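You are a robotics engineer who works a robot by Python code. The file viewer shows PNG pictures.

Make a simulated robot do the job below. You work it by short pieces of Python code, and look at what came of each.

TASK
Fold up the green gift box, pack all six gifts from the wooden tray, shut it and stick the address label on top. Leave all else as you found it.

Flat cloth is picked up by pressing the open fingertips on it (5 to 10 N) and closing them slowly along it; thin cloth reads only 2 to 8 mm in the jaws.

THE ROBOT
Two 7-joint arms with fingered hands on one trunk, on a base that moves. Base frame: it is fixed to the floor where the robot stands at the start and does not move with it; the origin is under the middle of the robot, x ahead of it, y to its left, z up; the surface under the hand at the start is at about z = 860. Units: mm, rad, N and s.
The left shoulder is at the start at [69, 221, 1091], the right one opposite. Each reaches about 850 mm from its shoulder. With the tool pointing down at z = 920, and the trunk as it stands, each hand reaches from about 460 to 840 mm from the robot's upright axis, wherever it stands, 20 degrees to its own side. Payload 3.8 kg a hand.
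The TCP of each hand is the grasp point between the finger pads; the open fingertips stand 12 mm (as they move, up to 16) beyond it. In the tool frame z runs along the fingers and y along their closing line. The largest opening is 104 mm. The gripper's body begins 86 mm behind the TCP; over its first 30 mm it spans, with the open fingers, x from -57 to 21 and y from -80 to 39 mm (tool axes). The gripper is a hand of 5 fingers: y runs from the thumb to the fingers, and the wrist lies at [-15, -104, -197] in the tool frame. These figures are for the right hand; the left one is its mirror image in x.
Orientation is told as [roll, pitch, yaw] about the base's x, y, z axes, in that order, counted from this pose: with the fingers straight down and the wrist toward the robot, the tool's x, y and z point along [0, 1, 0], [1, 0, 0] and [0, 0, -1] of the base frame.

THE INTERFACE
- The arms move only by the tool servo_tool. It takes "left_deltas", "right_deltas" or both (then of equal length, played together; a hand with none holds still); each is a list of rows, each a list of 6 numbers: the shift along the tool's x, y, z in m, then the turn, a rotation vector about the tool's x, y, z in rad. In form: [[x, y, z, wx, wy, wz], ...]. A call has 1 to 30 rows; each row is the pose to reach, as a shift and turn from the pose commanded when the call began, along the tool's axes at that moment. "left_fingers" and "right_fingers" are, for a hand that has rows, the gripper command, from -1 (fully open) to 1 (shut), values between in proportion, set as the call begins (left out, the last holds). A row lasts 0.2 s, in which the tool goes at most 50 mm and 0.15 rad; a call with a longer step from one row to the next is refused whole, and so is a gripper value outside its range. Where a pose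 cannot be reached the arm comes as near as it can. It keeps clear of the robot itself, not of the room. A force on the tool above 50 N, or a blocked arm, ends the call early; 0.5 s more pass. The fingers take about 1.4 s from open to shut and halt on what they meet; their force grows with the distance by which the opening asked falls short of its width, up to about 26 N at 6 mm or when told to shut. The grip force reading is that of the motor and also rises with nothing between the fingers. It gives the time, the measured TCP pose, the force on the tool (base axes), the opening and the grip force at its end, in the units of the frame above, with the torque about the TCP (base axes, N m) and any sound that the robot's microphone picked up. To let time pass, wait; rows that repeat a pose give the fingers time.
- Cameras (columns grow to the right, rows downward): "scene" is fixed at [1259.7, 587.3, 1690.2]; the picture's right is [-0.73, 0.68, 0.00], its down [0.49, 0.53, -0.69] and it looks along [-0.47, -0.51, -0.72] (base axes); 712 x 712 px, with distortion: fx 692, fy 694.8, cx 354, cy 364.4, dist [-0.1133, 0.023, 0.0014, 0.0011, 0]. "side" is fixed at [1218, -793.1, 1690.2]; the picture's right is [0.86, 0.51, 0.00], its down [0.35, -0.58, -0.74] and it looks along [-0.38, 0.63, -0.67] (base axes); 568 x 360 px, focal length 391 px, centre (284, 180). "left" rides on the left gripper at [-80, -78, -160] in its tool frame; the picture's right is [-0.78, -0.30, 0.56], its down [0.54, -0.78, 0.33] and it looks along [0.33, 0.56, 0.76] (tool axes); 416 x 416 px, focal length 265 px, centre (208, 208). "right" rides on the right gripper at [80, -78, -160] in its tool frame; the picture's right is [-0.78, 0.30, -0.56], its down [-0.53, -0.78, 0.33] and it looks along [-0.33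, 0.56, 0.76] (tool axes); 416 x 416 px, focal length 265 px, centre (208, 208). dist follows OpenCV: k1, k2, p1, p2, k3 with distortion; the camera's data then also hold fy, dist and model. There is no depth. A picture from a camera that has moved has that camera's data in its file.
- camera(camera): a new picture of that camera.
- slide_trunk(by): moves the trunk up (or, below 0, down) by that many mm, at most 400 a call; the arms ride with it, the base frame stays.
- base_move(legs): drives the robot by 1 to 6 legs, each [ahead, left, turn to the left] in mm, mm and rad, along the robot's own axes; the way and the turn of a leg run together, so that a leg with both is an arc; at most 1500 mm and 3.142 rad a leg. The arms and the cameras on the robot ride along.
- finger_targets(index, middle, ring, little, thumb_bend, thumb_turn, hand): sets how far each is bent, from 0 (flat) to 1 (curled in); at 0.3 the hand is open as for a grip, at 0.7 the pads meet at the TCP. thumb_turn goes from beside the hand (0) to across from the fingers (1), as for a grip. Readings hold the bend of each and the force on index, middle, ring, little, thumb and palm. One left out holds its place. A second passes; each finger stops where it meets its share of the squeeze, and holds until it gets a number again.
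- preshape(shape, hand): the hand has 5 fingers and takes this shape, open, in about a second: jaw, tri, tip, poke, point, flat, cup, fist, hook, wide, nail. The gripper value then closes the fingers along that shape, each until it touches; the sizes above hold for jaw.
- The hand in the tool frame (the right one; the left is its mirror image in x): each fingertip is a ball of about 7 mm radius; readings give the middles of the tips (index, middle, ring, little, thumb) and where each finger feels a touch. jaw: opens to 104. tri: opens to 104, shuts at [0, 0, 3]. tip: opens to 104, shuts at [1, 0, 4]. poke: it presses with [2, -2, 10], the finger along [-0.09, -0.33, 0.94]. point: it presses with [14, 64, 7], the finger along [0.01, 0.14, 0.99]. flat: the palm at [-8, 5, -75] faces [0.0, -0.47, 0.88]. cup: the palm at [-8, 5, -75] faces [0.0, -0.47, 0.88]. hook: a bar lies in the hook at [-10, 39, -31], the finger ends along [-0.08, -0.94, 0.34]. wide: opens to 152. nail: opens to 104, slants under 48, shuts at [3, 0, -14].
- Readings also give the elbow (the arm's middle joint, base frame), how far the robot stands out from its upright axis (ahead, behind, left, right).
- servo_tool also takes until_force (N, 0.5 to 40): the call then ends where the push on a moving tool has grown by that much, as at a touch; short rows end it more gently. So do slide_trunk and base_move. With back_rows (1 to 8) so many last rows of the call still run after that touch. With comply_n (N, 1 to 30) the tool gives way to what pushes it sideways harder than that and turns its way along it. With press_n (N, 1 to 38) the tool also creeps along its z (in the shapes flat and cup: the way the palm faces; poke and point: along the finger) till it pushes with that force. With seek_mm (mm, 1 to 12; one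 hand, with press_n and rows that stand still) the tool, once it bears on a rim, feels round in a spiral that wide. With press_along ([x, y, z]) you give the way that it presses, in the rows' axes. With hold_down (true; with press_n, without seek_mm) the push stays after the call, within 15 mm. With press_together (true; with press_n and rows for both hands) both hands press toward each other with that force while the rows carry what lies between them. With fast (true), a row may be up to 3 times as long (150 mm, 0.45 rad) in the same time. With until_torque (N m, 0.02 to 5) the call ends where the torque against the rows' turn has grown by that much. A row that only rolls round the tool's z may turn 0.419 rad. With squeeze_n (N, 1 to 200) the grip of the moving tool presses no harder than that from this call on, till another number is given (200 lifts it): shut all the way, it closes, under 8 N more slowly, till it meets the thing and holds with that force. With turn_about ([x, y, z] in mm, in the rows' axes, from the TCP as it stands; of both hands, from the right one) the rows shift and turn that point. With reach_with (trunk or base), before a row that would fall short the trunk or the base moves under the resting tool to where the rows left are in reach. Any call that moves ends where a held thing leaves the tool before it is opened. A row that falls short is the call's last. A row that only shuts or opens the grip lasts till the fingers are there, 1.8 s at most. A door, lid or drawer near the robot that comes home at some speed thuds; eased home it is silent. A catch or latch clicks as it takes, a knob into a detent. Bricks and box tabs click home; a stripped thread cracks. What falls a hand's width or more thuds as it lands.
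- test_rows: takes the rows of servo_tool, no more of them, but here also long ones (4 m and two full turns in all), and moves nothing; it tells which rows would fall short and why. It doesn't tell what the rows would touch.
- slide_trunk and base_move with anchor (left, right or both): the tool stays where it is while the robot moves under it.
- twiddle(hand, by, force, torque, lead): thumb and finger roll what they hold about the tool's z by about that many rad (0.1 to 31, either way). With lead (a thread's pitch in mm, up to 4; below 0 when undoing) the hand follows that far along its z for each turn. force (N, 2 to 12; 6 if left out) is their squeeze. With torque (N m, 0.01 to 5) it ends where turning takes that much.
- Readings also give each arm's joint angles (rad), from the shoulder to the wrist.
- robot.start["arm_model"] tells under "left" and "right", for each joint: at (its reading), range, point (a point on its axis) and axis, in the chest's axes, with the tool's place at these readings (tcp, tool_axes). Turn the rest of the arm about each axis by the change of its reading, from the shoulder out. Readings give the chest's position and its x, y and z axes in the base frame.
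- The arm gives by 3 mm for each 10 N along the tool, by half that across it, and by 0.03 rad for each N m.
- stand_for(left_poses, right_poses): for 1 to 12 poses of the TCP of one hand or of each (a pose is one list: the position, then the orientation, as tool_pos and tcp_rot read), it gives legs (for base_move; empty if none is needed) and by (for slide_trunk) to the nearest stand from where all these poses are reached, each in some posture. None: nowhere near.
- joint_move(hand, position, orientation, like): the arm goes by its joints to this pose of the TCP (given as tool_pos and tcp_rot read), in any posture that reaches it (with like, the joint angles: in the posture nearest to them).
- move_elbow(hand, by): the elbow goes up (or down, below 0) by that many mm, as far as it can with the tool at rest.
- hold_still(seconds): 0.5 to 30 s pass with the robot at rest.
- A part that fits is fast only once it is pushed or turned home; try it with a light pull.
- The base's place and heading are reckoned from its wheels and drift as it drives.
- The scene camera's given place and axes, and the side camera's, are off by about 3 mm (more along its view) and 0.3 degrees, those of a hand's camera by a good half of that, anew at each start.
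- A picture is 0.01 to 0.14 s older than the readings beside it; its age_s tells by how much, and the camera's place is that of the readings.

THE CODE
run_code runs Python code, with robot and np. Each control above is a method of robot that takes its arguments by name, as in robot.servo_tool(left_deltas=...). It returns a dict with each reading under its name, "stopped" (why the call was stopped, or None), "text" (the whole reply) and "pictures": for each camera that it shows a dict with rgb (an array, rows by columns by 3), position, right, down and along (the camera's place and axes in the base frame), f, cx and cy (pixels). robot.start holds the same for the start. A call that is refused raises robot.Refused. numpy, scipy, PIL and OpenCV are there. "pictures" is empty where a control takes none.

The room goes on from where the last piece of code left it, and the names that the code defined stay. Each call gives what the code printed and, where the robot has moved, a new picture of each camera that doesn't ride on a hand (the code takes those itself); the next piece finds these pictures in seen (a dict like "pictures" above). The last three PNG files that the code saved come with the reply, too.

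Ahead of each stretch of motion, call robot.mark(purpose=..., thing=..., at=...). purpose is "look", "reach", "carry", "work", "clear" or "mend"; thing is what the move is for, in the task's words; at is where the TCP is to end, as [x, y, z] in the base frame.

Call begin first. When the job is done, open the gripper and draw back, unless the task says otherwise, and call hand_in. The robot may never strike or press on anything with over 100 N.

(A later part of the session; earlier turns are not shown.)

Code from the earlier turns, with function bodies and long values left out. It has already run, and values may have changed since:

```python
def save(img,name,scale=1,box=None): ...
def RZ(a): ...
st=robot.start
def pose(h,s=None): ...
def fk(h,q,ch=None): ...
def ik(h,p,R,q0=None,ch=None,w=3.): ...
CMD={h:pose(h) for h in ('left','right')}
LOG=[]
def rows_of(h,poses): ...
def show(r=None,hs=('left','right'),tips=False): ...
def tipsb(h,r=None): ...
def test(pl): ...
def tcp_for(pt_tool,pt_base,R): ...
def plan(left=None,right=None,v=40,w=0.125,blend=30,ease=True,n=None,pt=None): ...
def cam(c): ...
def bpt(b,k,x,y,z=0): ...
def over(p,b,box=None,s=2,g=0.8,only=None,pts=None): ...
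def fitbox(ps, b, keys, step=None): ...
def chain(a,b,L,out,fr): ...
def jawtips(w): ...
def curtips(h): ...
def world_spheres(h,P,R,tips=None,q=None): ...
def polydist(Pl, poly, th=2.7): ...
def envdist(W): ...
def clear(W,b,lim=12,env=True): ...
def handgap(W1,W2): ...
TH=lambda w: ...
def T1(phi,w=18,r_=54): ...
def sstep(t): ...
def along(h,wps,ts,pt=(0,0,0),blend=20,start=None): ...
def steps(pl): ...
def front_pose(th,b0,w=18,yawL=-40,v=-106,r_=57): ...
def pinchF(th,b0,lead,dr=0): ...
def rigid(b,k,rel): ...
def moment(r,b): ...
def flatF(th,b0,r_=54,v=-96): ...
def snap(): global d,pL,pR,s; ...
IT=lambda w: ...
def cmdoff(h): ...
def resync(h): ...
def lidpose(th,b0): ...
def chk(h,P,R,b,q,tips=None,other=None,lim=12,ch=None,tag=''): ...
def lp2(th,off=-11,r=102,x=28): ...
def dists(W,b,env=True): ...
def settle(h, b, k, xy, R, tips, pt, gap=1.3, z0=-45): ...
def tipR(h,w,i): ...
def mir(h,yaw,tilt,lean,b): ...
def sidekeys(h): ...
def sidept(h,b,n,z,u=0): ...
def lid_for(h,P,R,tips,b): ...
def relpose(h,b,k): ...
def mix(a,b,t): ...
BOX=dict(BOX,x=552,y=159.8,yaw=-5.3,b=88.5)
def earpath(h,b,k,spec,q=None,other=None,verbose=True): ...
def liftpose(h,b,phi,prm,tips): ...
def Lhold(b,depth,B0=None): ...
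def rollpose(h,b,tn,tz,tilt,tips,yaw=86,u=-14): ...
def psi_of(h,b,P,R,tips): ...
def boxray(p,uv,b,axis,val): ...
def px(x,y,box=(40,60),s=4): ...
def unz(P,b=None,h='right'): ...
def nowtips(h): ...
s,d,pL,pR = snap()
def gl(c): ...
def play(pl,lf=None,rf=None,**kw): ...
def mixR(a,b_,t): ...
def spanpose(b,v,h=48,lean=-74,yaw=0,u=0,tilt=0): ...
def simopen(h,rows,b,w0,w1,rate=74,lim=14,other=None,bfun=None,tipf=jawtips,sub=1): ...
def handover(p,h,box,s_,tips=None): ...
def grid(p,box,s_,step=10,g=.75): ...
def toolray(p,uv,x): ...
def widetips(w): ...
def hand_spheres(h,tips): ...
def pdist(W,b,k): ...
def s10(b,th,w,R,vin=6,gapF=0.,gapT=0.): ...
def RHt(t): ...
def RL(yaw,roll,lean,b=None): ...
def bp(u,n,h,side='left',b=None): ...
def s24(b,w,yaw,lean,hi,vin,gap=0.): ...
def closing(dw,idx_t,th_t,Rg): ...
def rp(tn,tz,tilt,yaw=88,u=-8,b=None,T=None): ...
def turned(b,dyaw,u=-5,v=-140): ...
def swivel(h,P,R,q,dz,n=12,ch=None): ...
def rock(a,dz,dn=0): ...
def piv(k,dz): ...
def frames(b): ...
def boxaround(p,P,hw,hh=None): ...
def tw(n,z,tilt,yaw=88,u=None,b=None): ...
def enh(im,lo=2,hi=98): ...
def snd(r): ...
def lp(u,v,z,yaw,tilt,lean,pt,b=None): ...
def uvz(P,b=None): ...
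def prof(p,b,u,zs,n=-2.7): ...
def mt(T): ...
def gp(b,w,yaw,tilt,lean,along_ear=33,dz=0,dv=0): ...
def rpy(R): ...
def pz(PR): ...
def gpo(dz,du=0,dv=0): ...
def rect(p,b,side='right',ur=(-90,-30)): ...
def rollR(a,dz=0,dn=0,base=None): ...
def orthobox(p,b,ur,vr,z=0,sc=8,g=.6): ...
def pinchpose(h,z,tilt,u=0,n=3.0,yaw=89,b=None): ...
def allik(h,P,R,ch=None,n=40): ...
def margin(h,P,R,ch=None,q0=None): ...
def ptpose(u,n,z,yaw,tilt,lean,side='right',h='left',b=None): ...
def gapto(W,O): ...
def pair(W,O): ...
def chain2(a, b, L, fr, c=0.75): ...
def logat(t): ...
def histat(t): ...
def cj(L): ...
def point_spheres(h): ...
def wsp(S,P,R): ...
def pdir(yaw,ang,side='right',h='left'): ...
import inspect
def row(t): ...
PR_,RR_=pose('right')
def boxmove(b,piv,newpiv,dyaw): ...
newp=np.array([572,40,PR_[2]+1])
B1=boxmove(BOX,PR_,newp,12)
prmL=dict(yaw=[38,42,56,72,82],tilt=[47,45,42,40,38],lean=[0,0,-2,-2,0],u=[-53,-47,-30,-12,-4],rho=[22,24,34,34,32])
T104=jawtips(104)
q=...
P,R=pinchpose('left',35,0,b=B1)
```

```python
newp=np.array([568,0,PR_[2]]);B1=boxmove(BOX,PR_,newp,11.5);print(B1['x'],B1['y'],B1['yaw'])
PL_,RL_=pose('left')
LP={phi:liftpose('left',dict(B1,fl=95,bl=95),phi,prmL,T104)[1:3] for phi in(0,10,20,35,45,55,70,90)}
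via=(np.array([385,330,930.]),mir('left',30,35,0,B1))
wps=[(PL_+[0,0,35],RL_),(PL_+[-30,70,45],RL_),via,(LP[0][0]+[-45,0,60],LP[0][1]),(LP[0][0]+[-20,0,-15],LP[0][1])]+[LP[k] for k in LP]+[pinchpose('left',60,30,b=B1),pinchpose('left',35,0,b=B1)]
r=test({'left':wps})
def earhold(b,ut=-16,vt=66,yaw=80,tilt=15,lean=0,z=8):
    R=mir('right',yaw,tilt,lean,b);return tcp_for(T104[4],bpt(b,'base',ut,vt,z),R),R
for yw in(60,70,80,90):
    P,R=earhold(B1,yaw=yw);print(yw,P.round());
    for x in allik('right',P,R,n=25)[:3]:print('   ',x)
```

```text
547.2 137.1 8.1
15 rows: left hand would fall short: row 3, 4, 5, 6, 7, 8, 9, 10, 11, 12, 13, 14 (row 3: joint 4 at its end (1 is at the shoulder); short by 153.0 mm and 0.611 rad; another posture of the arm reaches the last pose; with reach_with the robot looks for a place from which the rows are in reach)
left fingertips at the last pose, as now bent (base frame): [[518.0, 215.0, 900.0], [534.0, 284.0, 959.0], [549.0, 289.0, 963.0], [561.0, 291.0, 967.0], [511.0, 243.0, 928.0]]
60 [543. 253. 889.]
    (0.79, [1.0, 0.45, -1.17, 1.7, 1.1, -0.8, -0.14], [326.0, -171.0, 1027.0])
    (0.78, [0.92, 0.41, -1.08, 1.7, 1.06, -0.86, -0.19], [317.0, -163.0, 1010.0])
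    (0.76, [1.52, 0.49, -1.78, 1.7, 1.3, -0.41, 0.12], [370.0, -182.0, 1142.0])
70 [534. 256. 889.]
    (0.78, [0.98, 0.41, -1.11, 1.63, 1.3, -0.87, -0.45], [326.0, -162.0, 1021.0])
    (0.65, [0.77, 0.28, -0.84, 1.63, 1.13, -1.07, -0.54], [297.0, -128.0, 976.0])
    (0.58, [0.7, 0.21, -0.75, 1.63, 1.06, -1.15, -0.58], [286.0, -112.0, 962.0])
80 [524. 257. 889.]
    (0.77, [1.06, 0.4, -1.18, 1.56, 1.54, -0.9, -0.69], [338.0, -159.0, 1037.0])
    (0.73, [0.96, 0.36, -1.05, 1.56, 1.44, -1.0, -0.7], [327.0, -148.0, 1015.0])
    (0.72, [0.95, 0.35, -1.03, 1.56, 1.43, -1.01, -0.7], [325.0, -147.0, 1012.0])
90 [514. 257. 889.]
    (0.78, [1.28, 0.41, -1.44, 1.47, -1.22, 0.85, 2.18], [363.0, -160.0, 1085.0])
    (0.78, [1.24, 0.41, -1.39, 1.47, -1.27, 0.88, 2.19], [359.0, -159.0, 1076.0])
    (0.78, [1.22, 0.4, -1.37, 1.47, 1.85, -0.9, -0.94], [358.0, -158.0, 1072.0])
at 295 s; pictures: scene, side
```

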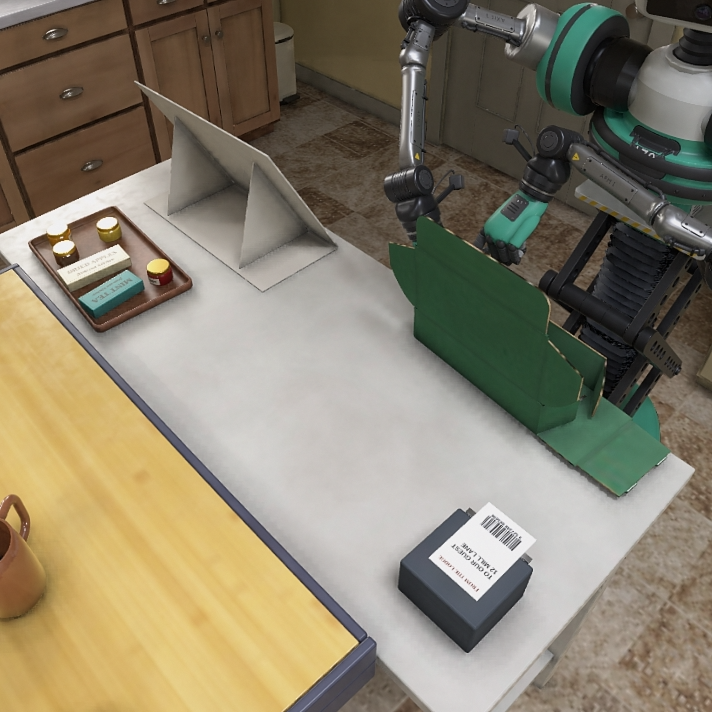

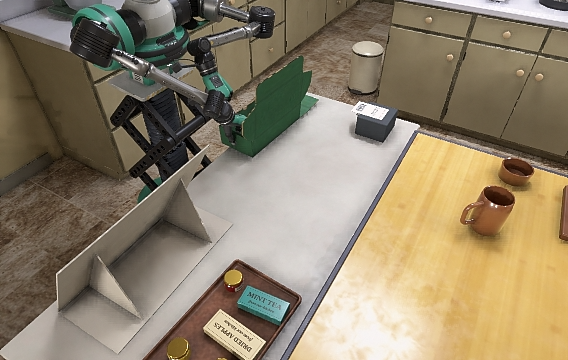

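```python
def short(r):
    t=r['text'].split('\n')[0];return t[:230]
def trow(h,wps):
    r=robot.test_rows(**{h+'_deltas':rows_of(h,wps)});return short(r)
tail=[(LP[0][0]+[-25,0,-12],LP[0][1])]+[LP[k] for k in LP]+[pinchpose('left',60,30,b=B1),pinchpose('left',35,0,b=B1)]
print({k:v[0].round().tolist() for k,v in LP.items()})
for v1,v2 in [(((385,290,900),(20,0,0)),((375,390,830),(38,25,0))),
              (((385,290,930),(10,-5,0)),((380,400,850),(38,15,0))),
              (((390,290,950),(40,0,0)),((385,400,850),(50,25,0))),
              (((390,290,950),(10,0,-20)),((385,400,850),(30,25,-20))),
              (((390,290,950),(20,0,20)),((385,400,850),(38,25,20)))]:
    wps=[(PL_+[0,0,35],RL_),(PL_+[-40,70,45],RL_)]+[(np.array(p,float),mir('left',*o,B1)) for p,o in (v1,v2)]+tail
    print(v1,v2,trow('left',wps))
```

```text
{0: [418.0, 379.0, 780.0], 10: [420.0, 388.0, 802.0], 20: [422.0, 393.0, 823.0], 35: [435.0, 399.0, 862.0], 45: [446.0, 394.0, 889.0], 55: [458.0, 383.0, 908.0], 70: [478.0, 364.0, 928.0], 90: [498.0, 331.0, 940.0]}
((385, 290, 900), (20, 0, 0)) ((375, 390, 830), (38, 25, 0)) left hand would fall short: row 3, 4, 5, 6, 7, 8, 9, 10, 11, 12, 13 (row 3: joint 4 at its end (1 is at the shoulder); short by 90.0 mm and 0.105 rad; another posture of the arm reaches the last pose; with reach_with the robot loo
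((385, 290, 930), (10, -5, 0)) ((380, 400, 850), (38, 15, 0)) left hand would fall short: row 3, 4, 5, 6, 7, 8, 9, 10, 11, 12, 13, 14 (row 3: joint 4 at its end (1 is at the shoulder); short by 64.0 mm and 0.087 rad; another posture of the arm reaches the last pose; with reach_with the robot
((390, 290, 950), (40, 0, 0)) ((385, 400, 850), (50, 25, 0)) left hand would fall short: row 3, 4, 5, 6, 7, 8, 9, 10, 11, 12, 13 (row 3: joint 4 at its end (1 is at the shoulder); short by 75.0 mm and 0.192 rad; another posture of the arm reaches the last pose; with reach_with the robot loo
((390, 290, 950), (10, 0, -20)) ((385, 400, 850), (30, 25, -20)) left hand would fall short: row 3, 4, 5, 6, 7, 8, 9, 10, 11, 12, 13, 14, 15 (row 3: joint 4 at its end (1 is at the shoulder); short by 30.0 mm and 0.087 rad; another posture of the arm reaches the last pose; with reach_with the r
((390, 290, 950), (20, 0, 20)) ((385, 400, 850), (38, 25, 20)) left hand would fall short: row 3, 4, 5, 6, 7, 8, 9, 10, 11, 12, 13 (row 3: joint 4 at its end (1 is at the shoulder); short by 89.0 mm and 0.227 rad; another posture of the arm reaches the last pose; with reach_with the robot loo
at 295 s; pictures: scene, side
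```

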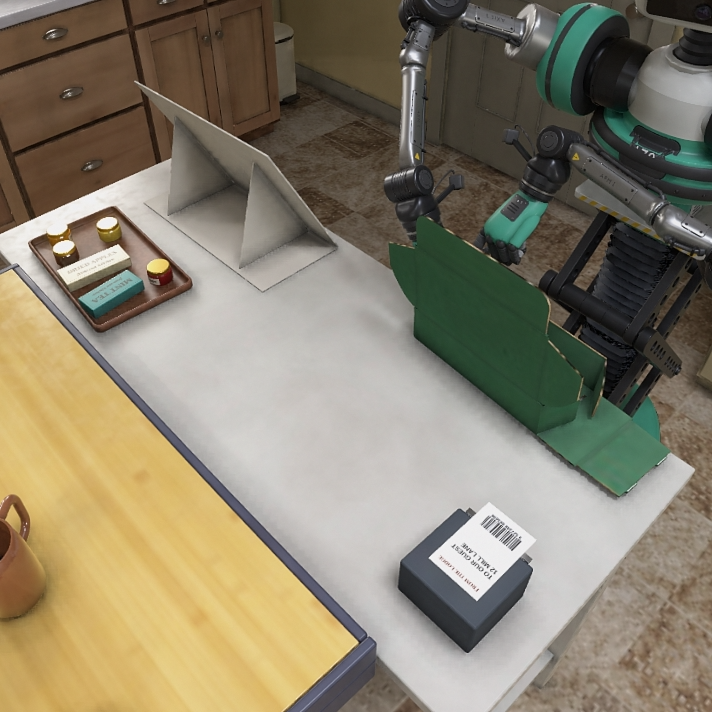

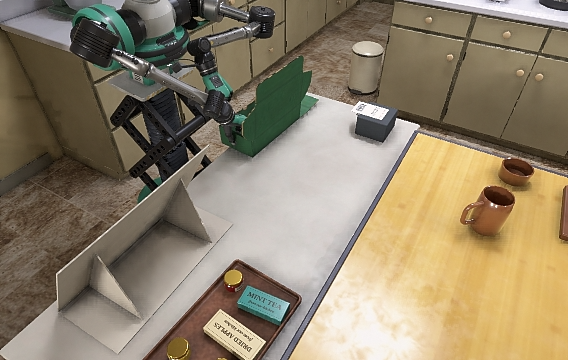

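```python
qL=np.array(st['left_joint angles']);print(fk('left',qL)[2].round())
PSL=point_spheres('left')
up=(PL_+[0,35,50],RL_);q0=ik('left',*up,qL)[0]
pre=(LP[0][0]+[-35,15,10],LP[0][1])
for like in([-.63,.75,-.03,1.87,-.1,.5,.6],[.5,1.44,-1.6,1.9,1.27,.95,-.3],[.1,.6,-.6,2.,1.5,-.3,-.9]):
    q1,e,a,m=ik('left',*pre,np.array(like));print(q1.round(2),e,m)
    for t in np.linspace(0,1,9):
        q=q0*(1-t)+q1*t;P,R,_=fk('left',q);print('  ',P.round(),np.degrees(rpy(R)).round(),clear(wsp(PSL,P,R),B1,40))
for v1,v2 in [(((470,280,990),(25,0,0)),((420,430,900),(45,20,0))),
              (((480,280,985),(20,0,0)),((410,440,880),(38,20,0))),
              (((480,280,985),(35,10,0)),((420,440,890),(60,30,0)))]:
    wps=[(PL_+[0,0,35],RL_),(PL_+[0,70,50],RL_)]+[(np.array(p,float),mir('left',*o,B1)) for p,o in (v1,v2)]+tail
    print(v1,v2,trow('left',wps))
```

```text
[[ 104.  304. 1187.]
 [ 105.  373. 1187.]
 [ 188.  396. 1174.]
 [ 392.  419. 1145.]
 [ 405.  311. 1151.]
 [ 371.   91. 1170.]
 [ 394.   86. 1120.]]
[-0.87  0.68  0.12  2.02 -0.1   0.51  0.55] 0.00018264076222821395 0.24889404159121287
   [ 428.   99. 1005.] [  1.  12. -13.] 
   [ 439.   42. 1001.] [-22.   8. -21.] 
   [ 472.   24. 1003.] [-38.  -1. -21.] 
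   [517.  49. 989.] [-49. -10. -13.] 
   [551. 110. 952.] [-53. -19.  -3.] idx-lid:22 wrist-front:35 palm-lid:38 palm-front:40
   [555. 192. 900.] [-50. -28.   5.] palm-fl:-15 palm-bl:-6 lit-bl:0 wrist-fl:3 idx-lid:7 idx-back:8 wrist-front:8 palm-front:9 ring-bl:10
   [524. 275. 849.] [-40. -38.   5.] thumb-fl:-14 idx-bl:-9 lit-ol:-9 lit-table:-9 ring-ol:-9 mid-ol:-8 ring-table:-8 lit-sl:-5 mid-fl:-5
   [463. 345. 811.] [-22. -46.  -7.] ring-il:-10 mid-il:-9 thumb-ol:-8 thumb-sl:-7 idx-ol:-6 palm-il:-6 idx-table:-4 lit-il:-4 thumb-il:-2
   [383. 394. 790.] [ -0. -47. -30.] idx-il:35 idx-sl:40
[ 0.45  1.47 -1.64  2.02  1.28  1.   -0.42] 8.059176839783847e-05 0.459859530402011
   [ 428.   99. 1005.] [  1.  12. -13.] 
   [425.  90. 954.] [-12.  15. -27.] idx-front:5 mid-front:37 ring-front:37
   [421.  88. 912.] [-24.  11. -37.] ring-front:2 lit-front:3 idx-front:4 mid-front:10 palm-front:14 thumb-front:28
   [420.  97. 877.] [-32.   1. -41.] palm-front:-12 ring-front:-10 lit-front:-9 mid-front:-8 idx-front:5 lit-base:20 ring-base:26 idx-base:28 thumb-front:30
   [422. 122. 847.] [-36. -10. -40.] palm-front:-13 mid-front:-10 ring-front:-10 lit-front:-9 lit-base:-6 idx-front:4 ring-base:4 wrist-front:5 palm-base:6
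   [423. 164. 820.] [-35. -21. -35.] palm-base:-13 palm-front:-12 ring-front:-10 ring-base:-8 lit-base:-6 mid-front:-5 palm-fl:-1 palm-ol:0 lit-front:1
   [420. 226. 798.] [-30. -32. -30.] palm-ol:-4 ring-ol:-2 idx-front:7 idx-base:8 palm-base:8 palm-fl:8 palm-front:8 lit-ol:9 mid-front:10
   [407. 304. 786.] [-19. -40. -27.] idx-ol:19 palm-il:23 idx-base:25 lit-il:26 idx-front:27 idx-fl:28 ring-il:28 palm-sl:30 palm-ol:31
   [383. 394. 790.] [ -0. -47. -30.] idx-il:35 idx-sl:40
[-0.75  1.32 -0.33  2.02  1.05  0.8  -0.31] 0.015898568708571776 0.3696972158678158
   [ 428.   99. 1005.] [  1.  12. -13.] 
   [422.  70. 971.] [-20.  15. -26.] idx-front:23
   [432.  65. 944.] [-36.   8. -31.] idx-front:6 lit-front:10 ring-front:14 mid-front:21 idx-ir:23 idx-sr:24 idx-fr:28 idx-or:30 palm-front:31
   [451.  87. 911.] [-45.  -2. -29.] mid-front:-9 lit-front:-8 ring-front:-8 thumb-front:4 idx-front:9 palm-front:10 wrist-front:36 lit-base:38
   [464. 136. 869.] [-47. -11. -22.] palm-front:-15 palm-fl:-12 thumb-front:-10 mid-front:-8 ring-front:-7 lit-base:-5 wrist-fl:-4 wrist-front:-4 lit-front:-2
   [463. 203. 827.] [-43. -21. -15.] palm-ol:-14 palm-fl:-13 palm-front:-12 ring-base:-10 thumb-front:-10 mid-base:-9 palm-table:-8 idx-base:-6 idx-table:-6
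   [445. 276. 795.] [-34. -31. -13.] palm-ol:-12 mid-ol:-10 idx-ol:-9 palm-sl:-4 palm-il:-3 idx-fl:-2 idx-table:-2 idx-base:0 mid-sl:0
   [416. 343. 783.] [-19. -40. -18.] idx-ol:10 idx-sl:13 idx-il:14 palm-il:22 ring-il:24 lit-il:28 mid-il:31 idx-table:35 thumb-ol:37
   [383. 394. 790.] [  0. -47. -30.] idx-il:35 idx-sl:40
((470, 280, 990), (25, 0, 0)) ((420, 430, 900), (45, 20, 0)) left hand would fall short: row 4, 5, 6, 7, 8, 10, 11, 12, 13, 14, 15 (row 4: joint 4 at its end (1 is at the shoulder); short by 122.0 mm and 0.332 rad; another posture of the arm reaches the last pose; with reach_with the robot 
((480, 280, 985), (20, 0, 0)) ((410, 440, 880), (38, 20, 0)) left hand would fall short: row 4, 5, 6, 7, 8, 9 (row 4: joint 4 at its end (1 is at the shoulder); short by 142.0 mm and 0.332 rad; another posture of the arm reaches the last pose; with reach_with the robot looks for a place fro
((480, 280, 985), (35, 10, 0)) ((420, 440, 890), (60, 30, 0)) left hand would fall short: row 5, 6, 7, 8, 9, 12, 13, 14, 15 (row 5: joint 3, 5 at its end (1 is at the shoulder); short by 77.0 mm and 0.279 rad; another posture of the arm reaches the last pose; with reach_with the robot looks
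at 295 s; pictures: scene, side
```

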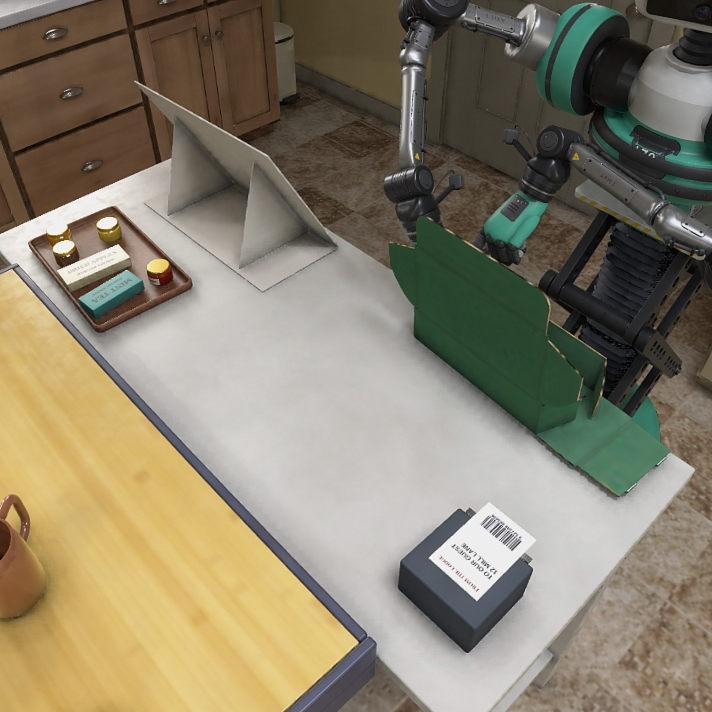

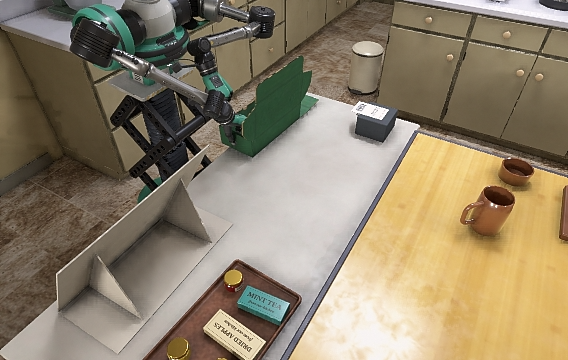

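```python
import itertools
res=[]
for (x1,y1,z1,o1),(x2,y2,z2,o2) in itertools.product([(500,270,990,(20,10,0)),(510,280,985,(15,25,0)),(500,270,990,(30,25,-15)),(500,280,985,(15,25,15))],
        [(490,400,920,(35,35,0)),(480,410,910,(25,45,0)),(480,410,920,(45,40,-15)),(480,410,920,(35,40,15))]):
    wps=[(PL_+[0,0,35],RL_),(PL_+[10,70,50],RL_),(np.array([x1,y1,z1],float),mir('left',*o1,B1)),(np.array([x2,y2,z2],float),mir('left',*o2,B1)),(np.array([405,450,860.]),mir('left',42,47,0,B1)),(np.array([385,420,790.]),LP[0][1])]+tail[1:]
    t=trow('left',wps);print((x1,y1,z1,o1),(x2,y2,z2,o2),t[:120])
```

```text
(500, 270, 990, (20, 10, 0)) (490, 400, 920, (35, 35, 0)) every row is in reach
(500, 270, 990, (20, 10, 0)) (480, 410, 910, (25, 45, 0)) left hand would fall short: row 4, 5, 6, 7, 8, 9, 10 (row 4: joint 4 at its end (1 is at the shoulder); short by 124.0 m
(500, 270, 990, (20, 10, 0)) (480, 410, 920, (45, 40, -15)) left hand would fall short: row 4 (row 4: joint 4 at its end (1 is at the shoulder); short by 111.0 mm and 0.541 rad; an
(500, 270, 990, (20, 10, 0)) (480, 410, 920, (35, 40, 15)) every row is in reach
(510, 280, 985, (15, 25, 0)) (490, 400, 920, (35, 35, 0)) left hand would fall short: row 4, 5, 6, 7, 8, 9, 10, 11 (row 4: joint 4 at its end (1 is at the shoulder); short by 138
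(510, 280, 985, (15, 25, 0)) (480, 410, 910, (25, 45, 0)) left hand would fall short: row 4, 5, 6, 7, 8, 9, 10, 11 (row 4: joint 4 at its end (1 is at the shoulder); short by 153
(510, 280, 985, (15, 25, 0)) (480, 410, 920, (45, 40, -15)) left hand would fall short: row 4, 5, 6, 7, 8, 9, 10, 11 (row 4: joint 4 at its end (1 is at the shoulder); short by 148
(510, 280, 985, (15, 25, 0)) (480, 410, 920, (35, 40, 15)) left hand would fall short: row 4, 5, 6, 7, 8, 9, 10, 11 (row 4: joint 4 at its end (1 is at the shoulder); short by 148
(500, 270, 990, (30, 25, -15)) (490, 400, 920, (35, 35, 0)) left hand would fall short: row 3, 4, 5, 6, 7, 8, 9, 10, 11, 12, 13 (row 3: joint 4 at its end (1 is at the shoulder); s
(500, 270, 990, (30, 25, -15)) (480, 410, 910, (25, 45, 0)) left hand would fall short: row 3, 4, 5, 6, 7, 8, 9, 10, 11, 12, 13 (row 3: joint 4 at its end (1 is at the shoulder); s
(500, 270, 990, (30, 25, -15)) (480, 410, 920, (45, 40, -15)) left hand would fall short: row 3, 4, 5, 6, 7, 8, 9, 10, 11, 12, 13 (row 3: joint 4 at its end (1 is at the shoulder); s
(500, 270, 990, (30, 25, -15)) (480, 410, 920, (35, 40, 15)) left hand would fall short: row 3, 4, 5, 6, 7, 8, 9, 10, 11, 12, 13 (row 3: joint 4 at its end (1 is at the shoulder); s
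(500, 280, 985, (15, 25, 15)) (490, 400, 920, (35, 35, 0)) left hand would fall short: row 3, 4, 5, 6, 7, 8, 9, 10, 11 (row 3: joint 4 at its end (1 is at the shoulder); short by 
(500, 280, 985, (15, 25, 15)) (480, 410, 910, (25, 45, 0)) left hand would fall short: row 3, 4, 5, 6, 7, 8, 9, 10, 11, 12 (row 3: joint 4 at its end (1 is at the shoulder); short
(500, 280, 985, (15, 25, 15)) (480, 410, 920, (45, 40, -15)) left hand would fall short: row 3, 4, 5, 6, 7, 8, 9, 10, 11 (row 3: joint 4 at its end (1 is at the shoulder); short by 
(500, 280, 985, (15, 25, 15)) (480, 410, 920, (35, 40, 15)) left hand would fall short: row 3, 4, 5, 6, 7, 8, 9, 10, 11 (row 3: joint 4 at its end (1 is at the shoulder); short by
at 295 s; pictures: scene, side
```

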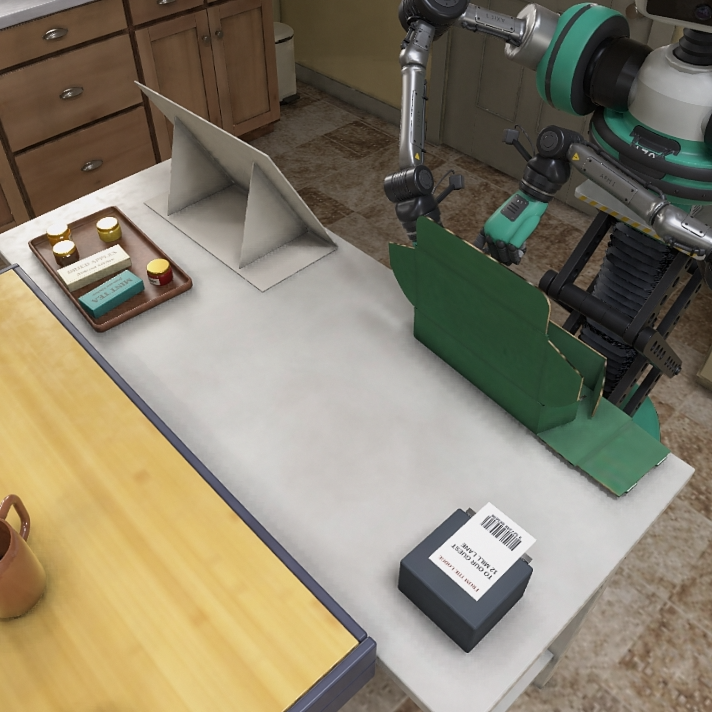

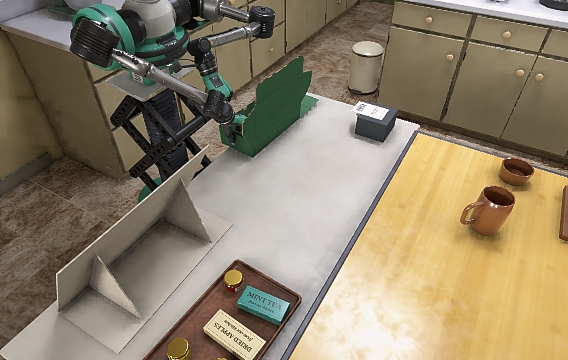

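```python
v1=(np.array([500,270,990.]),mir('left',20,5,5,B1));v2=(np.array([490,405,930.]),mir('left',35,33,12,B1))
pl=plan(left=[(PL_+[0,0,35],RL_),(PL_+[10,70,52],RL_),v1,v2],v=42,w=.125,blend=30)
n=len(pl['left']);print(n)
r0=(PR_.copy(),RR_);tr=np.clip((np.arange(1,n+1)-3)/(n-6),0,1);tr=tr*tr*(3-2*tr)
pl['right']=[(PR_*(1-t)+newp*t,RZ(11.5*t)@RR_) for t in tr];pl['right'][0]=(PR_+[0,0,-3],RR_)
for i in range(n):
    t=tr[i];bb=boxmove(BOX,PR_,PR_*(1-t)+newp*t,11.5*t);W=wsp(PSL,*pl['left'][i]);O=world_spheres('right',*pl['right'][i])
    print(i,pl['left'][i][0].round(),clear(W,bb,30),pair(W,O))
test(pl)
print(trow('left',pl['left']+[(np.array([405,450,860.]),mir('left',42,47,0,B1)),(np.array([385,420,790.]),LP[0][1])]+[LP[k] for k in (0,20,45,70,90)]+tail[-2:]))
```

```text
13
0 [430.  65. 955.] idx-sr:-1 idx-ir:2 idx-or:4 idx-fr:7 idx-front:24 [(13, 'idx', 'palm'), (22, 'idx', 'idx'), (25, 'idx', 'thumb')]
1 [430.  74. 986.]  [(11, 'idx', 'palm'), (20, 'idx', 'idx')]
2 [ 435.  109. 1000.]  [(17, 'idx', 'palm'), (20, 'idx', 'idx')]
3 [ 444.  146. 1004.]  []
4 [ 460.  181. 1001.]  []
5 [476. 216. 997.]  []
6 [491. 252. 992.]  []
7 [498. 287. 982.]  []
8 [497. 317. 969.]  []
9 [494. 346. 956.]  []
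10 [492. 376. 943.]  []
11 [491. 396. 934.]  []
12 [490. 405. 930.]  []
13 rows: every row is in reach
left fingertips at the last pose, as now bent (base frame): [[531.0, 376.0, 970.0], [464.0, 438.0, 983.0], [467.0, 455.0, 983.0], [470.0, 467.0, 984.0], [495.0, 392.0, 980.0]]
right fingertips at the last pose, as now bent (base frame): [[559.0, 11.0, 889.0], [576.0, 15.0, 890.0], [593.0, 16.0, 892.0], [608.0, 22.0, 905.0], [569.0, -6.0, 893.0]]
every row is in reach
at 295 s; pictures: scene, side
```

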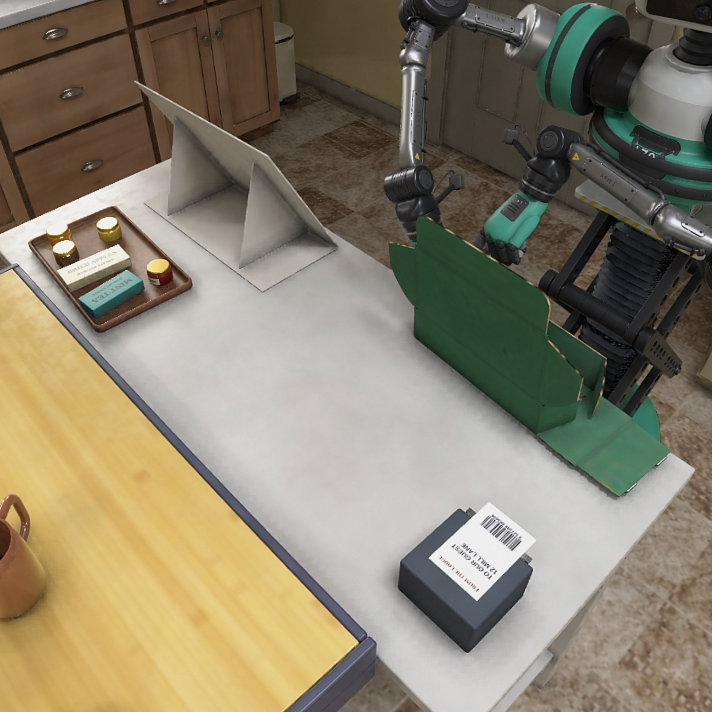

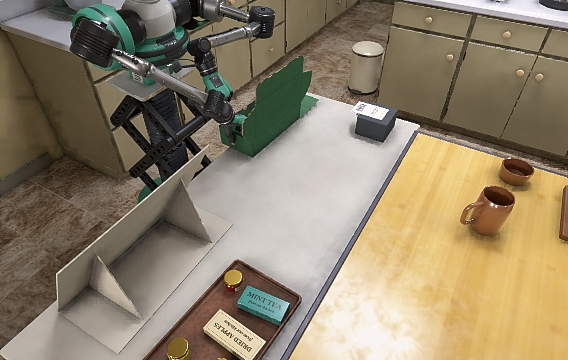

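```python
robot.mark(purpose='reach',thing='green gift box, left side wall',at=v2[0].round().tolist())
r=play(pl);show(r);snap()
BOX=dict(B1);BOX['x']=float(BOX['x']);BOX['y']=float(BOX['y'])
BOX=fitbox([s,d,pL,pR],BOX,['x','y','yaw','f','b','lid','fl','bl'])
save(over(s,BOX,(380,180,700,520),3),'a.png');save(np.hstack([over(pL,BOX,s=2),over(pR,BOX,s=2)]),'b.png')
```

```text
t 298.7 stopped None | sound []
  left pos [486.7, 405.9, 938.5] rot [-0.24, -0.48, -0.342] F [0.0, -0.5, -0.1] w 0.2 ff [0.0, 0.0, 0.1, 0.0, 0.1, 0.1] q [ 1.34  1.8  -1.74  2.33  0.26 -0.04  1.26] elb [  75.  663. 1192.]
  right pos [568.5, -0.4, 893.6] rot [0.001, 0.049, 1.76] F [-1.7, 2.0, 3.7] w 12.7 ff [13.4, 6.0, 1.8, 0.0, 19.5, 0.0] q [-1.09  2.52  0.71  1.46 -0.4   0.91  1.53] elb [ 345. -222. 1258.]
{'x': 552.8, 'y': 139.3, 'yaw': 6.7, 'f': 88.8, 'b': 85.1, 'lid': -0.8, 'fl': 51.5, 'bl': 71.1} 4872
at 299 s; pictures: scene, side, a.png, b.png
```

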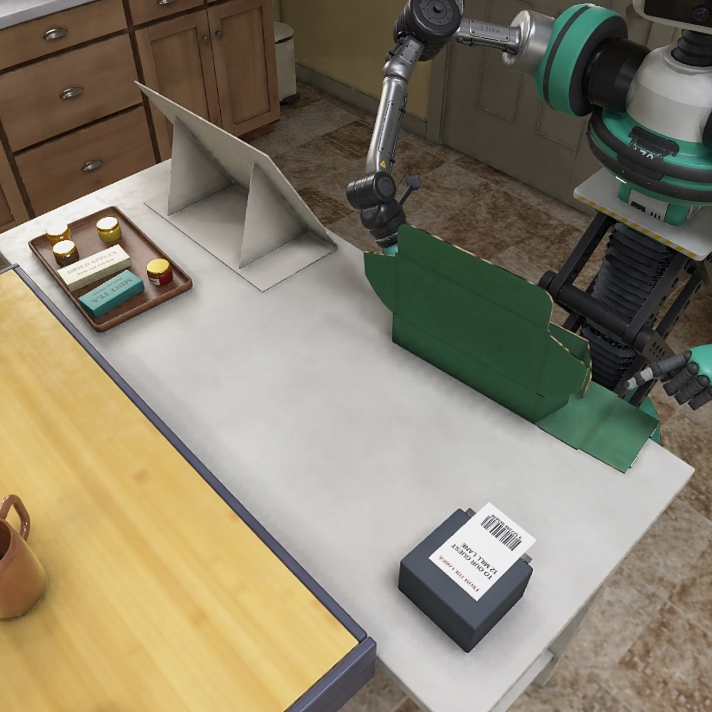

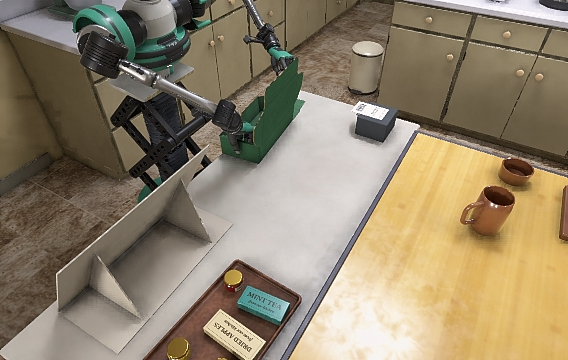

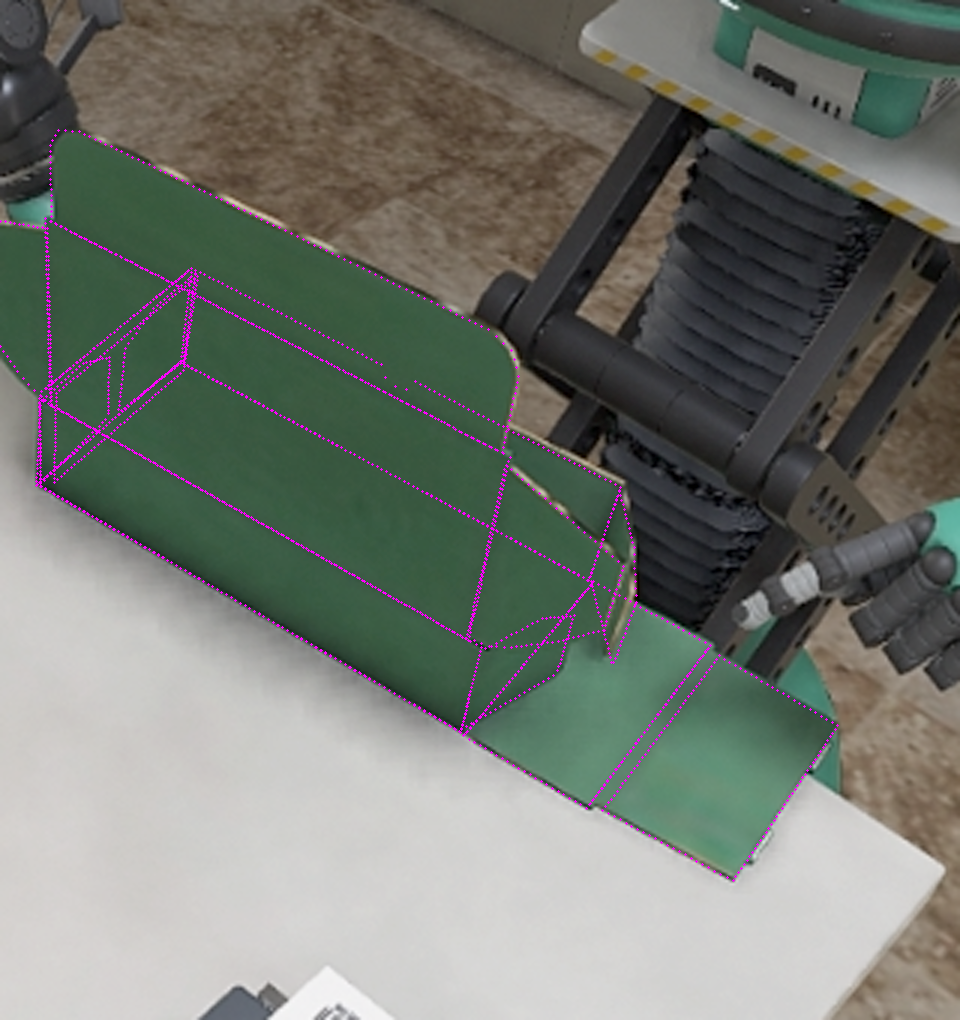

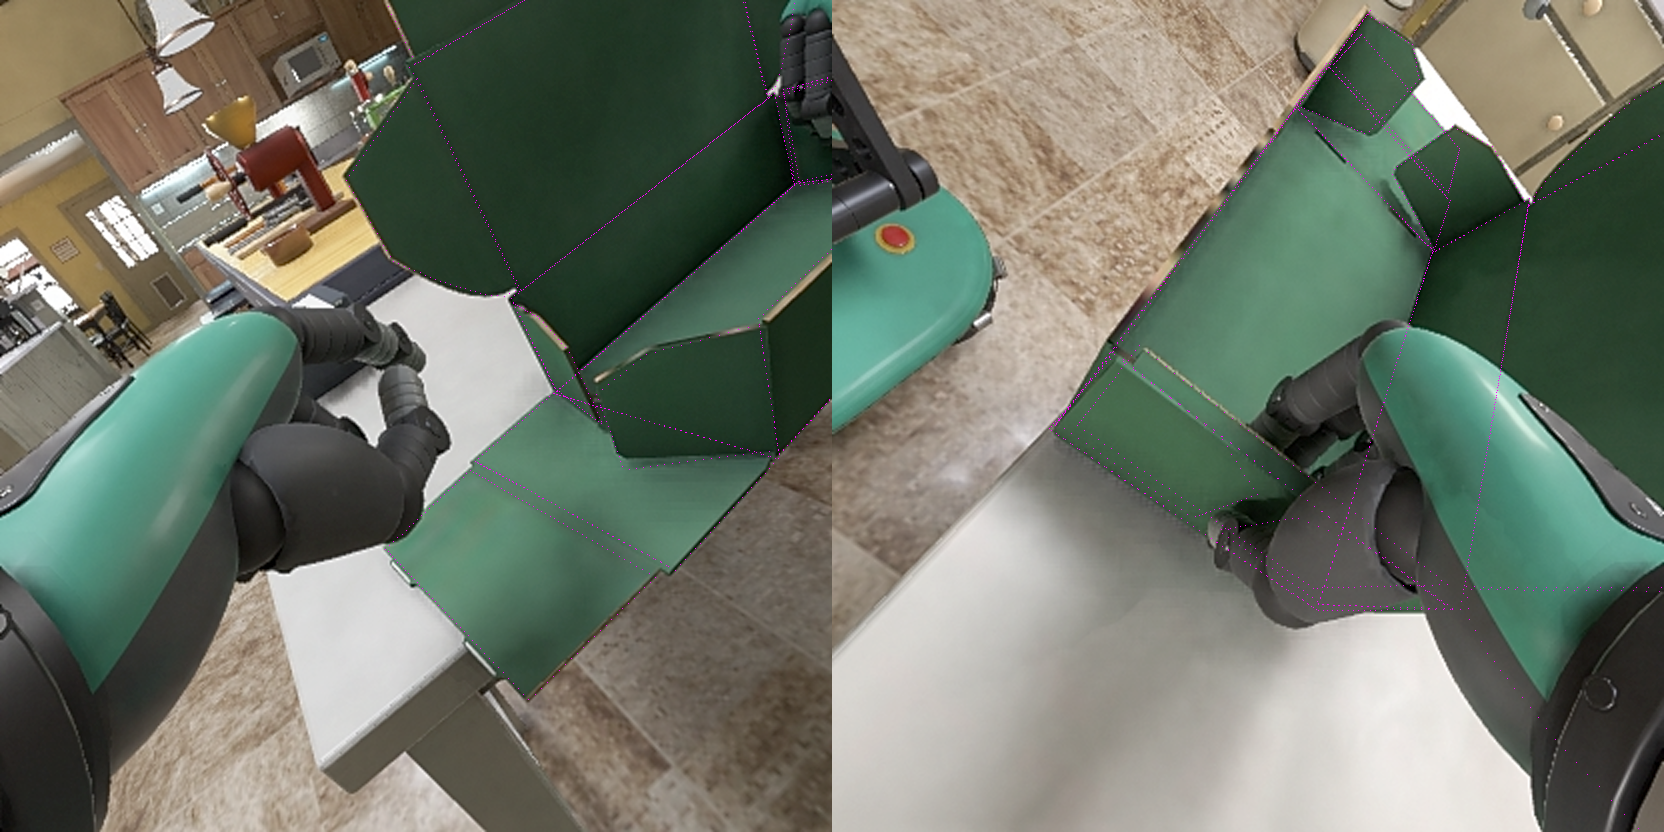

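```python
print(cmdoff('left'),CMD['left'][0],pose('left')[0],cmdoff('right'))
qR=np.array(st['right_joint angles']);PR_,RR_=pose('right')
OL=wsp(PSL,*pose('left'))
def jsim(h,q0,q1,b,tips=None,S=None,lim=45,O=None,n=11):
    for t in np.linspace(0,1,n):
        q=np.array(q0)*(1-t)+np.array(q1)*t;P,R,pts=fk(h,q);W=world_spheres(h,P,R,tips,q) if S is None else wsp(S,P,R)
        print('  ',P.round(),np.degrees(rpy(R)).round(),clear(W,b,lim),pair(W,O) if O is not None else '')
for dz,yw,tl in ((85,90,5),(100,60,10)):
    upP=(PR_+[-10,0,dz],mir('right',yw,tl,0,BOX));q0=ik('right',*upP,qR)[0];print(q0.round(2))
    tgt=earhold(BOX,yaw=75,z=100)
    for like in([1.0,.45,-1.17,1.7,1.3,-.8,-.45],[1.4,.45,-1.6,1.6,-1.3,.8,2.3]):
        q1,e,a,m=ik('right',*tgt,np.array(like));print(q1.round(2),round(e,2),round(m,2));jsim('right',q0,q1,BOX,T104,O=OL)
```

```text
[-0.73  0.91  0.34] [490. 405. 930.] [486.7 405.9 938.5] [-0.06  0.44 -0.64]
[-0.93  2.38  0.74  1.56 -0.33  0.99  1.6 ]
[ 1.17  0.41 -1.09  1.68  1.45 -1.   -0.39] 0.0 0.78
   [559.  -0. 979.] [ 0. -5. 97.] palm-lid:38 palm-wr:38 lit-lid:41 lit-wr:41 palm-tuck:41 lit-tuck:44 []
   [ 621.  -81. 1032.] [-16. -14.  83.] ring-wr:6 mid-wr:13 lit-wr:27 idx-wr:28 mid-lid:39 ring-lid:41 mid-tuck:43 []
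   [ 658. -176. 1076.] [-28. -24.  69.] thumb-easel:7 []
   [ 671. -268. 1091.] [-34. -35.  54.] thumb-easel:-7 idx-easel:5 mid-easel:20 ring-easel:28 lit-easel:36 palm-easel:44 []
   [ 671. -330. 1065.] [-30. -42.  36.] idx-easel:-8 thumb-easel:-8 mid-easel:3 ring-easel:8 lit-easel:9 palm-easel:33 []
   [ 674. -336. 1009.] [-18. -43.  19.] thumb-easel:-11 idx-easel:-9 lit-easel:-8 mid-easel:-8 ring-easel:-8 palm-easel:0 []
   [ 688. -274.  950.] [ -6. -38.  10.] palm-easel:-14 thumb-easel:-14 idx-easel:23 lit-easel:24 mid-easel:24 ring-easel:25 wrist-easel:28 thumb-table:43 []
   [ 700. -152.  916.] [  3. -31.  14.] palm-easel:9 wrist-easel:12 thumb-table:15 []
   [686.   2. 920.] [  7. -25.  29.] palm-wr:-13 thumb-wr:6 idx-wr:14 palm-lid:18 idx-lid:22 thumb-or:22 thumb-table:24 mid-wr:25 thumb-br:25 []
   [631. 150. 950.] [  5. -21.  53.] palm-lid:-13 idx-lid:-9 mid-lid:-6 ring-lid:7 lit-lid:16 palm-tuck:18 mid-tuck:24 idx-tuck:26 thumb-back:27 []
   [537. 260. 981.] [ -0. -15.  82.] lit-wl:24 lit-lid:28 palm-lid:31 palm-tuck:33 lit-tuck:35 ring-wl:35 palm-wl:36 []
[ 1.55  0.5  -1.54  1.68 -1.36  0.69  2.73] 0.0 0.24
   [559.  -0. 979.] [ 0. -5. 97.] palm-lid:38 palm-wr:38 lit-lid:41 lit-wr:41 palm-tuck:41 lit-tuck:44 []
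   [ 577. -123. 1002.] [-4. -0. 80.] lit-wr:36 ring-wr:42 []
   [ 566. -216. 1009.] [-5. -2. 64.] palm-easel:32 lit-easel:34 []
   [ 548. -265.  990.] [-2. -6. 52.] lit-easel:-7 ring-easel:0 mid-easel:10 idx-easel:25 palm-easel:35 []
   [ 541. -265.  956.] [  3. -11.  44.] lit-easel:-9 ring-easel:-9 mid-easel:3 idx-easel:15 palm-easel:24 []
   [ 551. -217.  924.] [ 10. -15.  40.] lit-easel:-9 palm-easel:-5 ring-easel:0 mid-easel:20 thumb-easel:29 thumb-table:37 idx-easel:39 []
   [ 573. -132.  910.] [ 16. -19.  41.] palm-easel:16 thumb-table:20 wrist-easel:40 []
   [590. -24. 919.] [ 19. -22.  47.] ring-wr:-9 mid-sr:-5 mid-br:-3 mid-or:-3 mid-wr:-3 mid-ir:-2 idx-ir:0 idx-sr:1 mid-back:1 []
   [590.  88. 945.] [ 16. -23.  57.] lit-lid:-9 ring-lid:-9 palm-lid:-8 mid-lid:-7 palm-wr:7 idx-lid:11 lit-wr:17 mid-back:21 thumb-ir:21 []
   [569. 187. 970.] [ 10. -21.  70.] lit-lid:-8 ring-lid:1 palm-lid:2 mid-lid:15 palm-tuck:21 lit-tuck:25 ring-tuck:27 idx-lid:33 mid-wl:35 []
   [537. 260. 981.] [  0. -15.  82.] lit-wl:24 lit-lid:28 palm-lid:31 palm-tuck:33 lit-tuck:35 ring-wl:35 palm-wl:36 []
[-0.65  2.27  0.49  1.88 -0.28  0.51  1.94]
[ 1.17  0.41 -1.09  1.68  1.45 -1.   -0.39] 0.0 0.78
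   [559.  -0. 994.] [  0. -10.  67.] lit-lid:23 lit-wr:27 ring-lid:33 lit-tuck:36 ring-wr:41 ring-tuck:45 []
   [ 615.  -80. 1041.] [ -9. -22.  55.] mid-wr:16 idx-wr:17 ring-wr:27 []
   [ 646. -165. 1070.] [-14. -33.  42.] thumb-easel:38 palm-easel:43 []
   [ 658. -235. 1069.] [-13. -40.  28.] thumb-easel:-6 ring-easel:7 lit-easel:8 mid-easel:14 idx-easel:20 palm-easel:31 []
   [ 663. -271. 1038.] [ -7. -42.  14.] thumb-easel:-9 idx-easel:-8 lit-easel:-8 mid-easel:-8 ring-easel:-8 palm-easel:17 []
   [ 670. -257.  990.] [  0. -38.   5.] thumb-easel:-12 palm-easel:-11 idx-easel:-8 lit-easel:-8 mid-easel:-8 ring-easel:-8 []
   [ 680. -191.  947.] [  6. -32.   6.] palm-easel:-14 thumb-easel:27 wrist-easel:29 lit-easel:32 ring-easel:34 mid-easel:42 []
   [682. -83. 926.] [  9. -26.  15.] thumb-table:30 palm-wr:33 idx-wr:36 []
   [662.  43. 932.] [  9. -22.  32.] palm-wr:-13 palm-lid:-12 thumb-sr:-10 thumb-ir:-9 thumb-br:-5 thumb-or:-3 idx-lid:0 mid-lid:12 mid-wr:12 []
   [613. 165. 955.] [  6. -19.  55.] palm-lid:-13 idx-lid:-9 mid-lid:-9 ring-lid:-6 lit-lid:4 palm-tuck:17 mid-tuck:21 ring-tuck:23 idx-tuck:30 []
   [537. 260. 981.] [ -0. -15.  82.] lit-wl:24 lit-lid:28 palm-lid:31 palm-tuck:33 lit-tuck:35 ring-wl:35 palm-wl:36 []
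[ 1.55  0.5  -1.54  1.68 -1.36  0.69  2.73] 0.0 0.24
   [559.  -0. 994.] [  0. -10.  67.] lit-lid:23 lit-wr:27 ring-lid:33 lit-tuck:36 ring-wr:41 ring-tuck:45 []
   [ 576.  -95. 1014.] [ -2. -12.  55.] ring-wr:28 lit-wr:31 mid-wr:33 []
   [ 575. -161. 1017.] [ -0. -16.  45.]  []
   [ 570. -190. 1003.] [  4. -20.  37.] lit-easel:24 palm-easel:31 ring-easel:42 []
   [ 572. -179.  980.] [ 11. -23.  33.] lit-easel:15 palm-easel:17 ring-easel:34 []
   [ 581. -131.  961.] [ 17. -25.  32.] palm-easel:30 lit-easel:40 []
   [592. -56. 954.] [ 22. -27.  36.] ring-wr:0 mid-wr:2 idx-wr:15 lit-wr:15 idx-lid:36 mid-lid:43 idx-sr:44 []
   [595.  35. 961.] [ 22. -28.  44.] lit-wr:-9 ring-lid:-9 mid-lid:-8 thumb-or:-7 thumb-sr:-7 ring-wr:-4 lit-lid:-2 thumb-ir:-1 thumb-fr:2 []
   [584. 126. 974.] [ 18. -27.  56.] lit-lid:-9 ring-lid:-9 palm-lid:-2 mid-lid:0 idx-lid:17 palm-tuck:21 ring-tuck:23 mid-tuck:26 lit-tuck:28 []
   [561. 205. 983.] [ 10. -23.  70.] lit-lid:-2 palm-lid:9 ring-lid:9 palm-tuck:17 lit-tuck:20 mid-lid:23 ring-wl:24 ring-tuck:25 mid-wl:28 []
   [537. 260. 981.] [  0. -15.  82.] lit-wl:24 lit-lid:28 palm-lid:31 palm-tuck:33 lit-tuck:35 ring-wl:35 palm-wl:36 []
at 299 s; pictures: scene, side
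```

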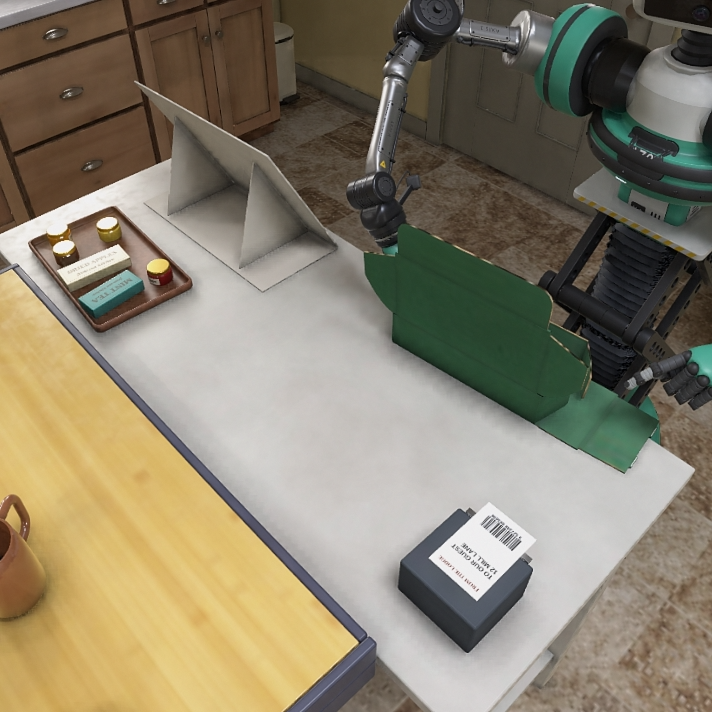

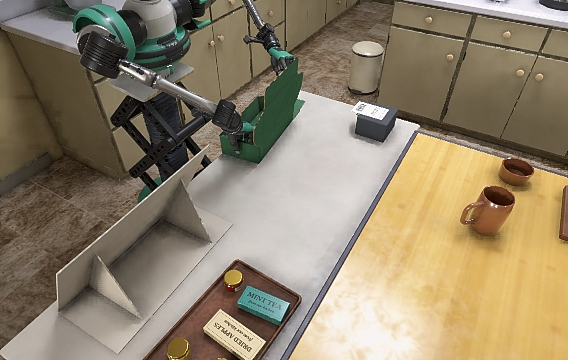

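```python
upP=(PR_+[-4,0,65],mir('right',88,3,0,BOX))
tgt=earhold(BOX,yaw=75,z=100);dn=earhold(BOX,yaw=75)
for p,o in itertools.product([(470,-50,1000),(440,-90,1000),(420,-130,1000),(450,-130,980)],[(60,15,0),(40,25,0),(20,20,0),(60,30,0)]):
    wps=[upP,(np.array(p,float),mir('right',*o,BOX)),(np.array([480,100,1000.]),mir('right',55,15,0,BOX)),tgt,dn]
    print(p,o,trow('right',wps)[:110])
```

```text
(470, -50, 1000) (60, 15, 0) right hand would fall short: row 4, 5 (row 4: joint 1, 2 at its end (1 is at the shoulder); short by 41.0 mm a
(470, -50, 1000) (40, 25, 0) every row is in reach
(470, -50, 1000) (20, 20, 0) right hand would fall short: row 2 (row 2: joint 4 at its end (1 is at the shoulder); short by 6.0 mm and 0.05
(470, -50, 1000) (60, 30, 0) right hand would fall short: row 4, 5 (row 4: joint 1, 2 at its end (1 is at the shoulder); short by 41.0 mm a
(440, -90, 1000) (60, 15, 0) right hand would fall short: row 4, 5 (row 4: joint 1, 2 at its end (1 is at the shoulder); short by 41.0 mm a
(440, -90, 1000) (40, 25, 0) right hand would fall short: row 4, 5 (row 4: joint 1, 2 at its end (1 is at the shoulder); short by 41.0 mm a
(440, -90, 1000) (20, 20, 0) right hand would fall short: row 2, 3 (row 2: joint 4 at its end (1 is at the shoulder); short by 15.0 mm and 
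(440, -90, 1000) (60, 30, 0) right hand would fall short: row 4, 5 (row 4: joint 1, 2 at its end (1 is at the shoulder); short by 41.0 mm a
(420, -130, 1000) (60, 15, 0) right hand would fall short: row 4, 5 (row 4: joint 1, 2 at its end (1 is at the shoulder); short by 41.0 mm a
(420, -130, 1000) (40, 25, 0) right hand would fall short: row 4, 5 (row 4: joint 1, 2 at its end (1 is at the shoulder); short by 43.0 mm a
(420, -130, 1000) (20, 20, 0) right hand would fall short: row 2, 3, 4, 5 (row 2: joint 4 at its end (1 is at the shoulder); short by 15.0 m
(420, -130, 1000) (60, 30, 0) right hand would fall short: row 4, 5 (row 4: joint 1, 2 at its end (1 is at the shoulder); short by 42.0 mm a
(450, -130, 980) (60, 15, 0) every row is in reach
(450, -130, 980) (40, 25, 0) right hand would fall short: row 4, 5 (row 4: joint 1, 2 at its end (1 is at the shoulder); short by 43.0 mm a
(450, -130, 980) (20, 20, 0) right hand would fall short: row 4, 5 (row 4: joint 1, 2 at its end (1 is at the shoulder); short by 42.0 mm a
(450, -130, 980) (60, 30, 0) right hand would fall short: row 4, 5 (row 4: joint 1, 2 at its end (1 is at the shoulder); short by 42.0 mm a
at 299 s; pictures: scene, side
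```

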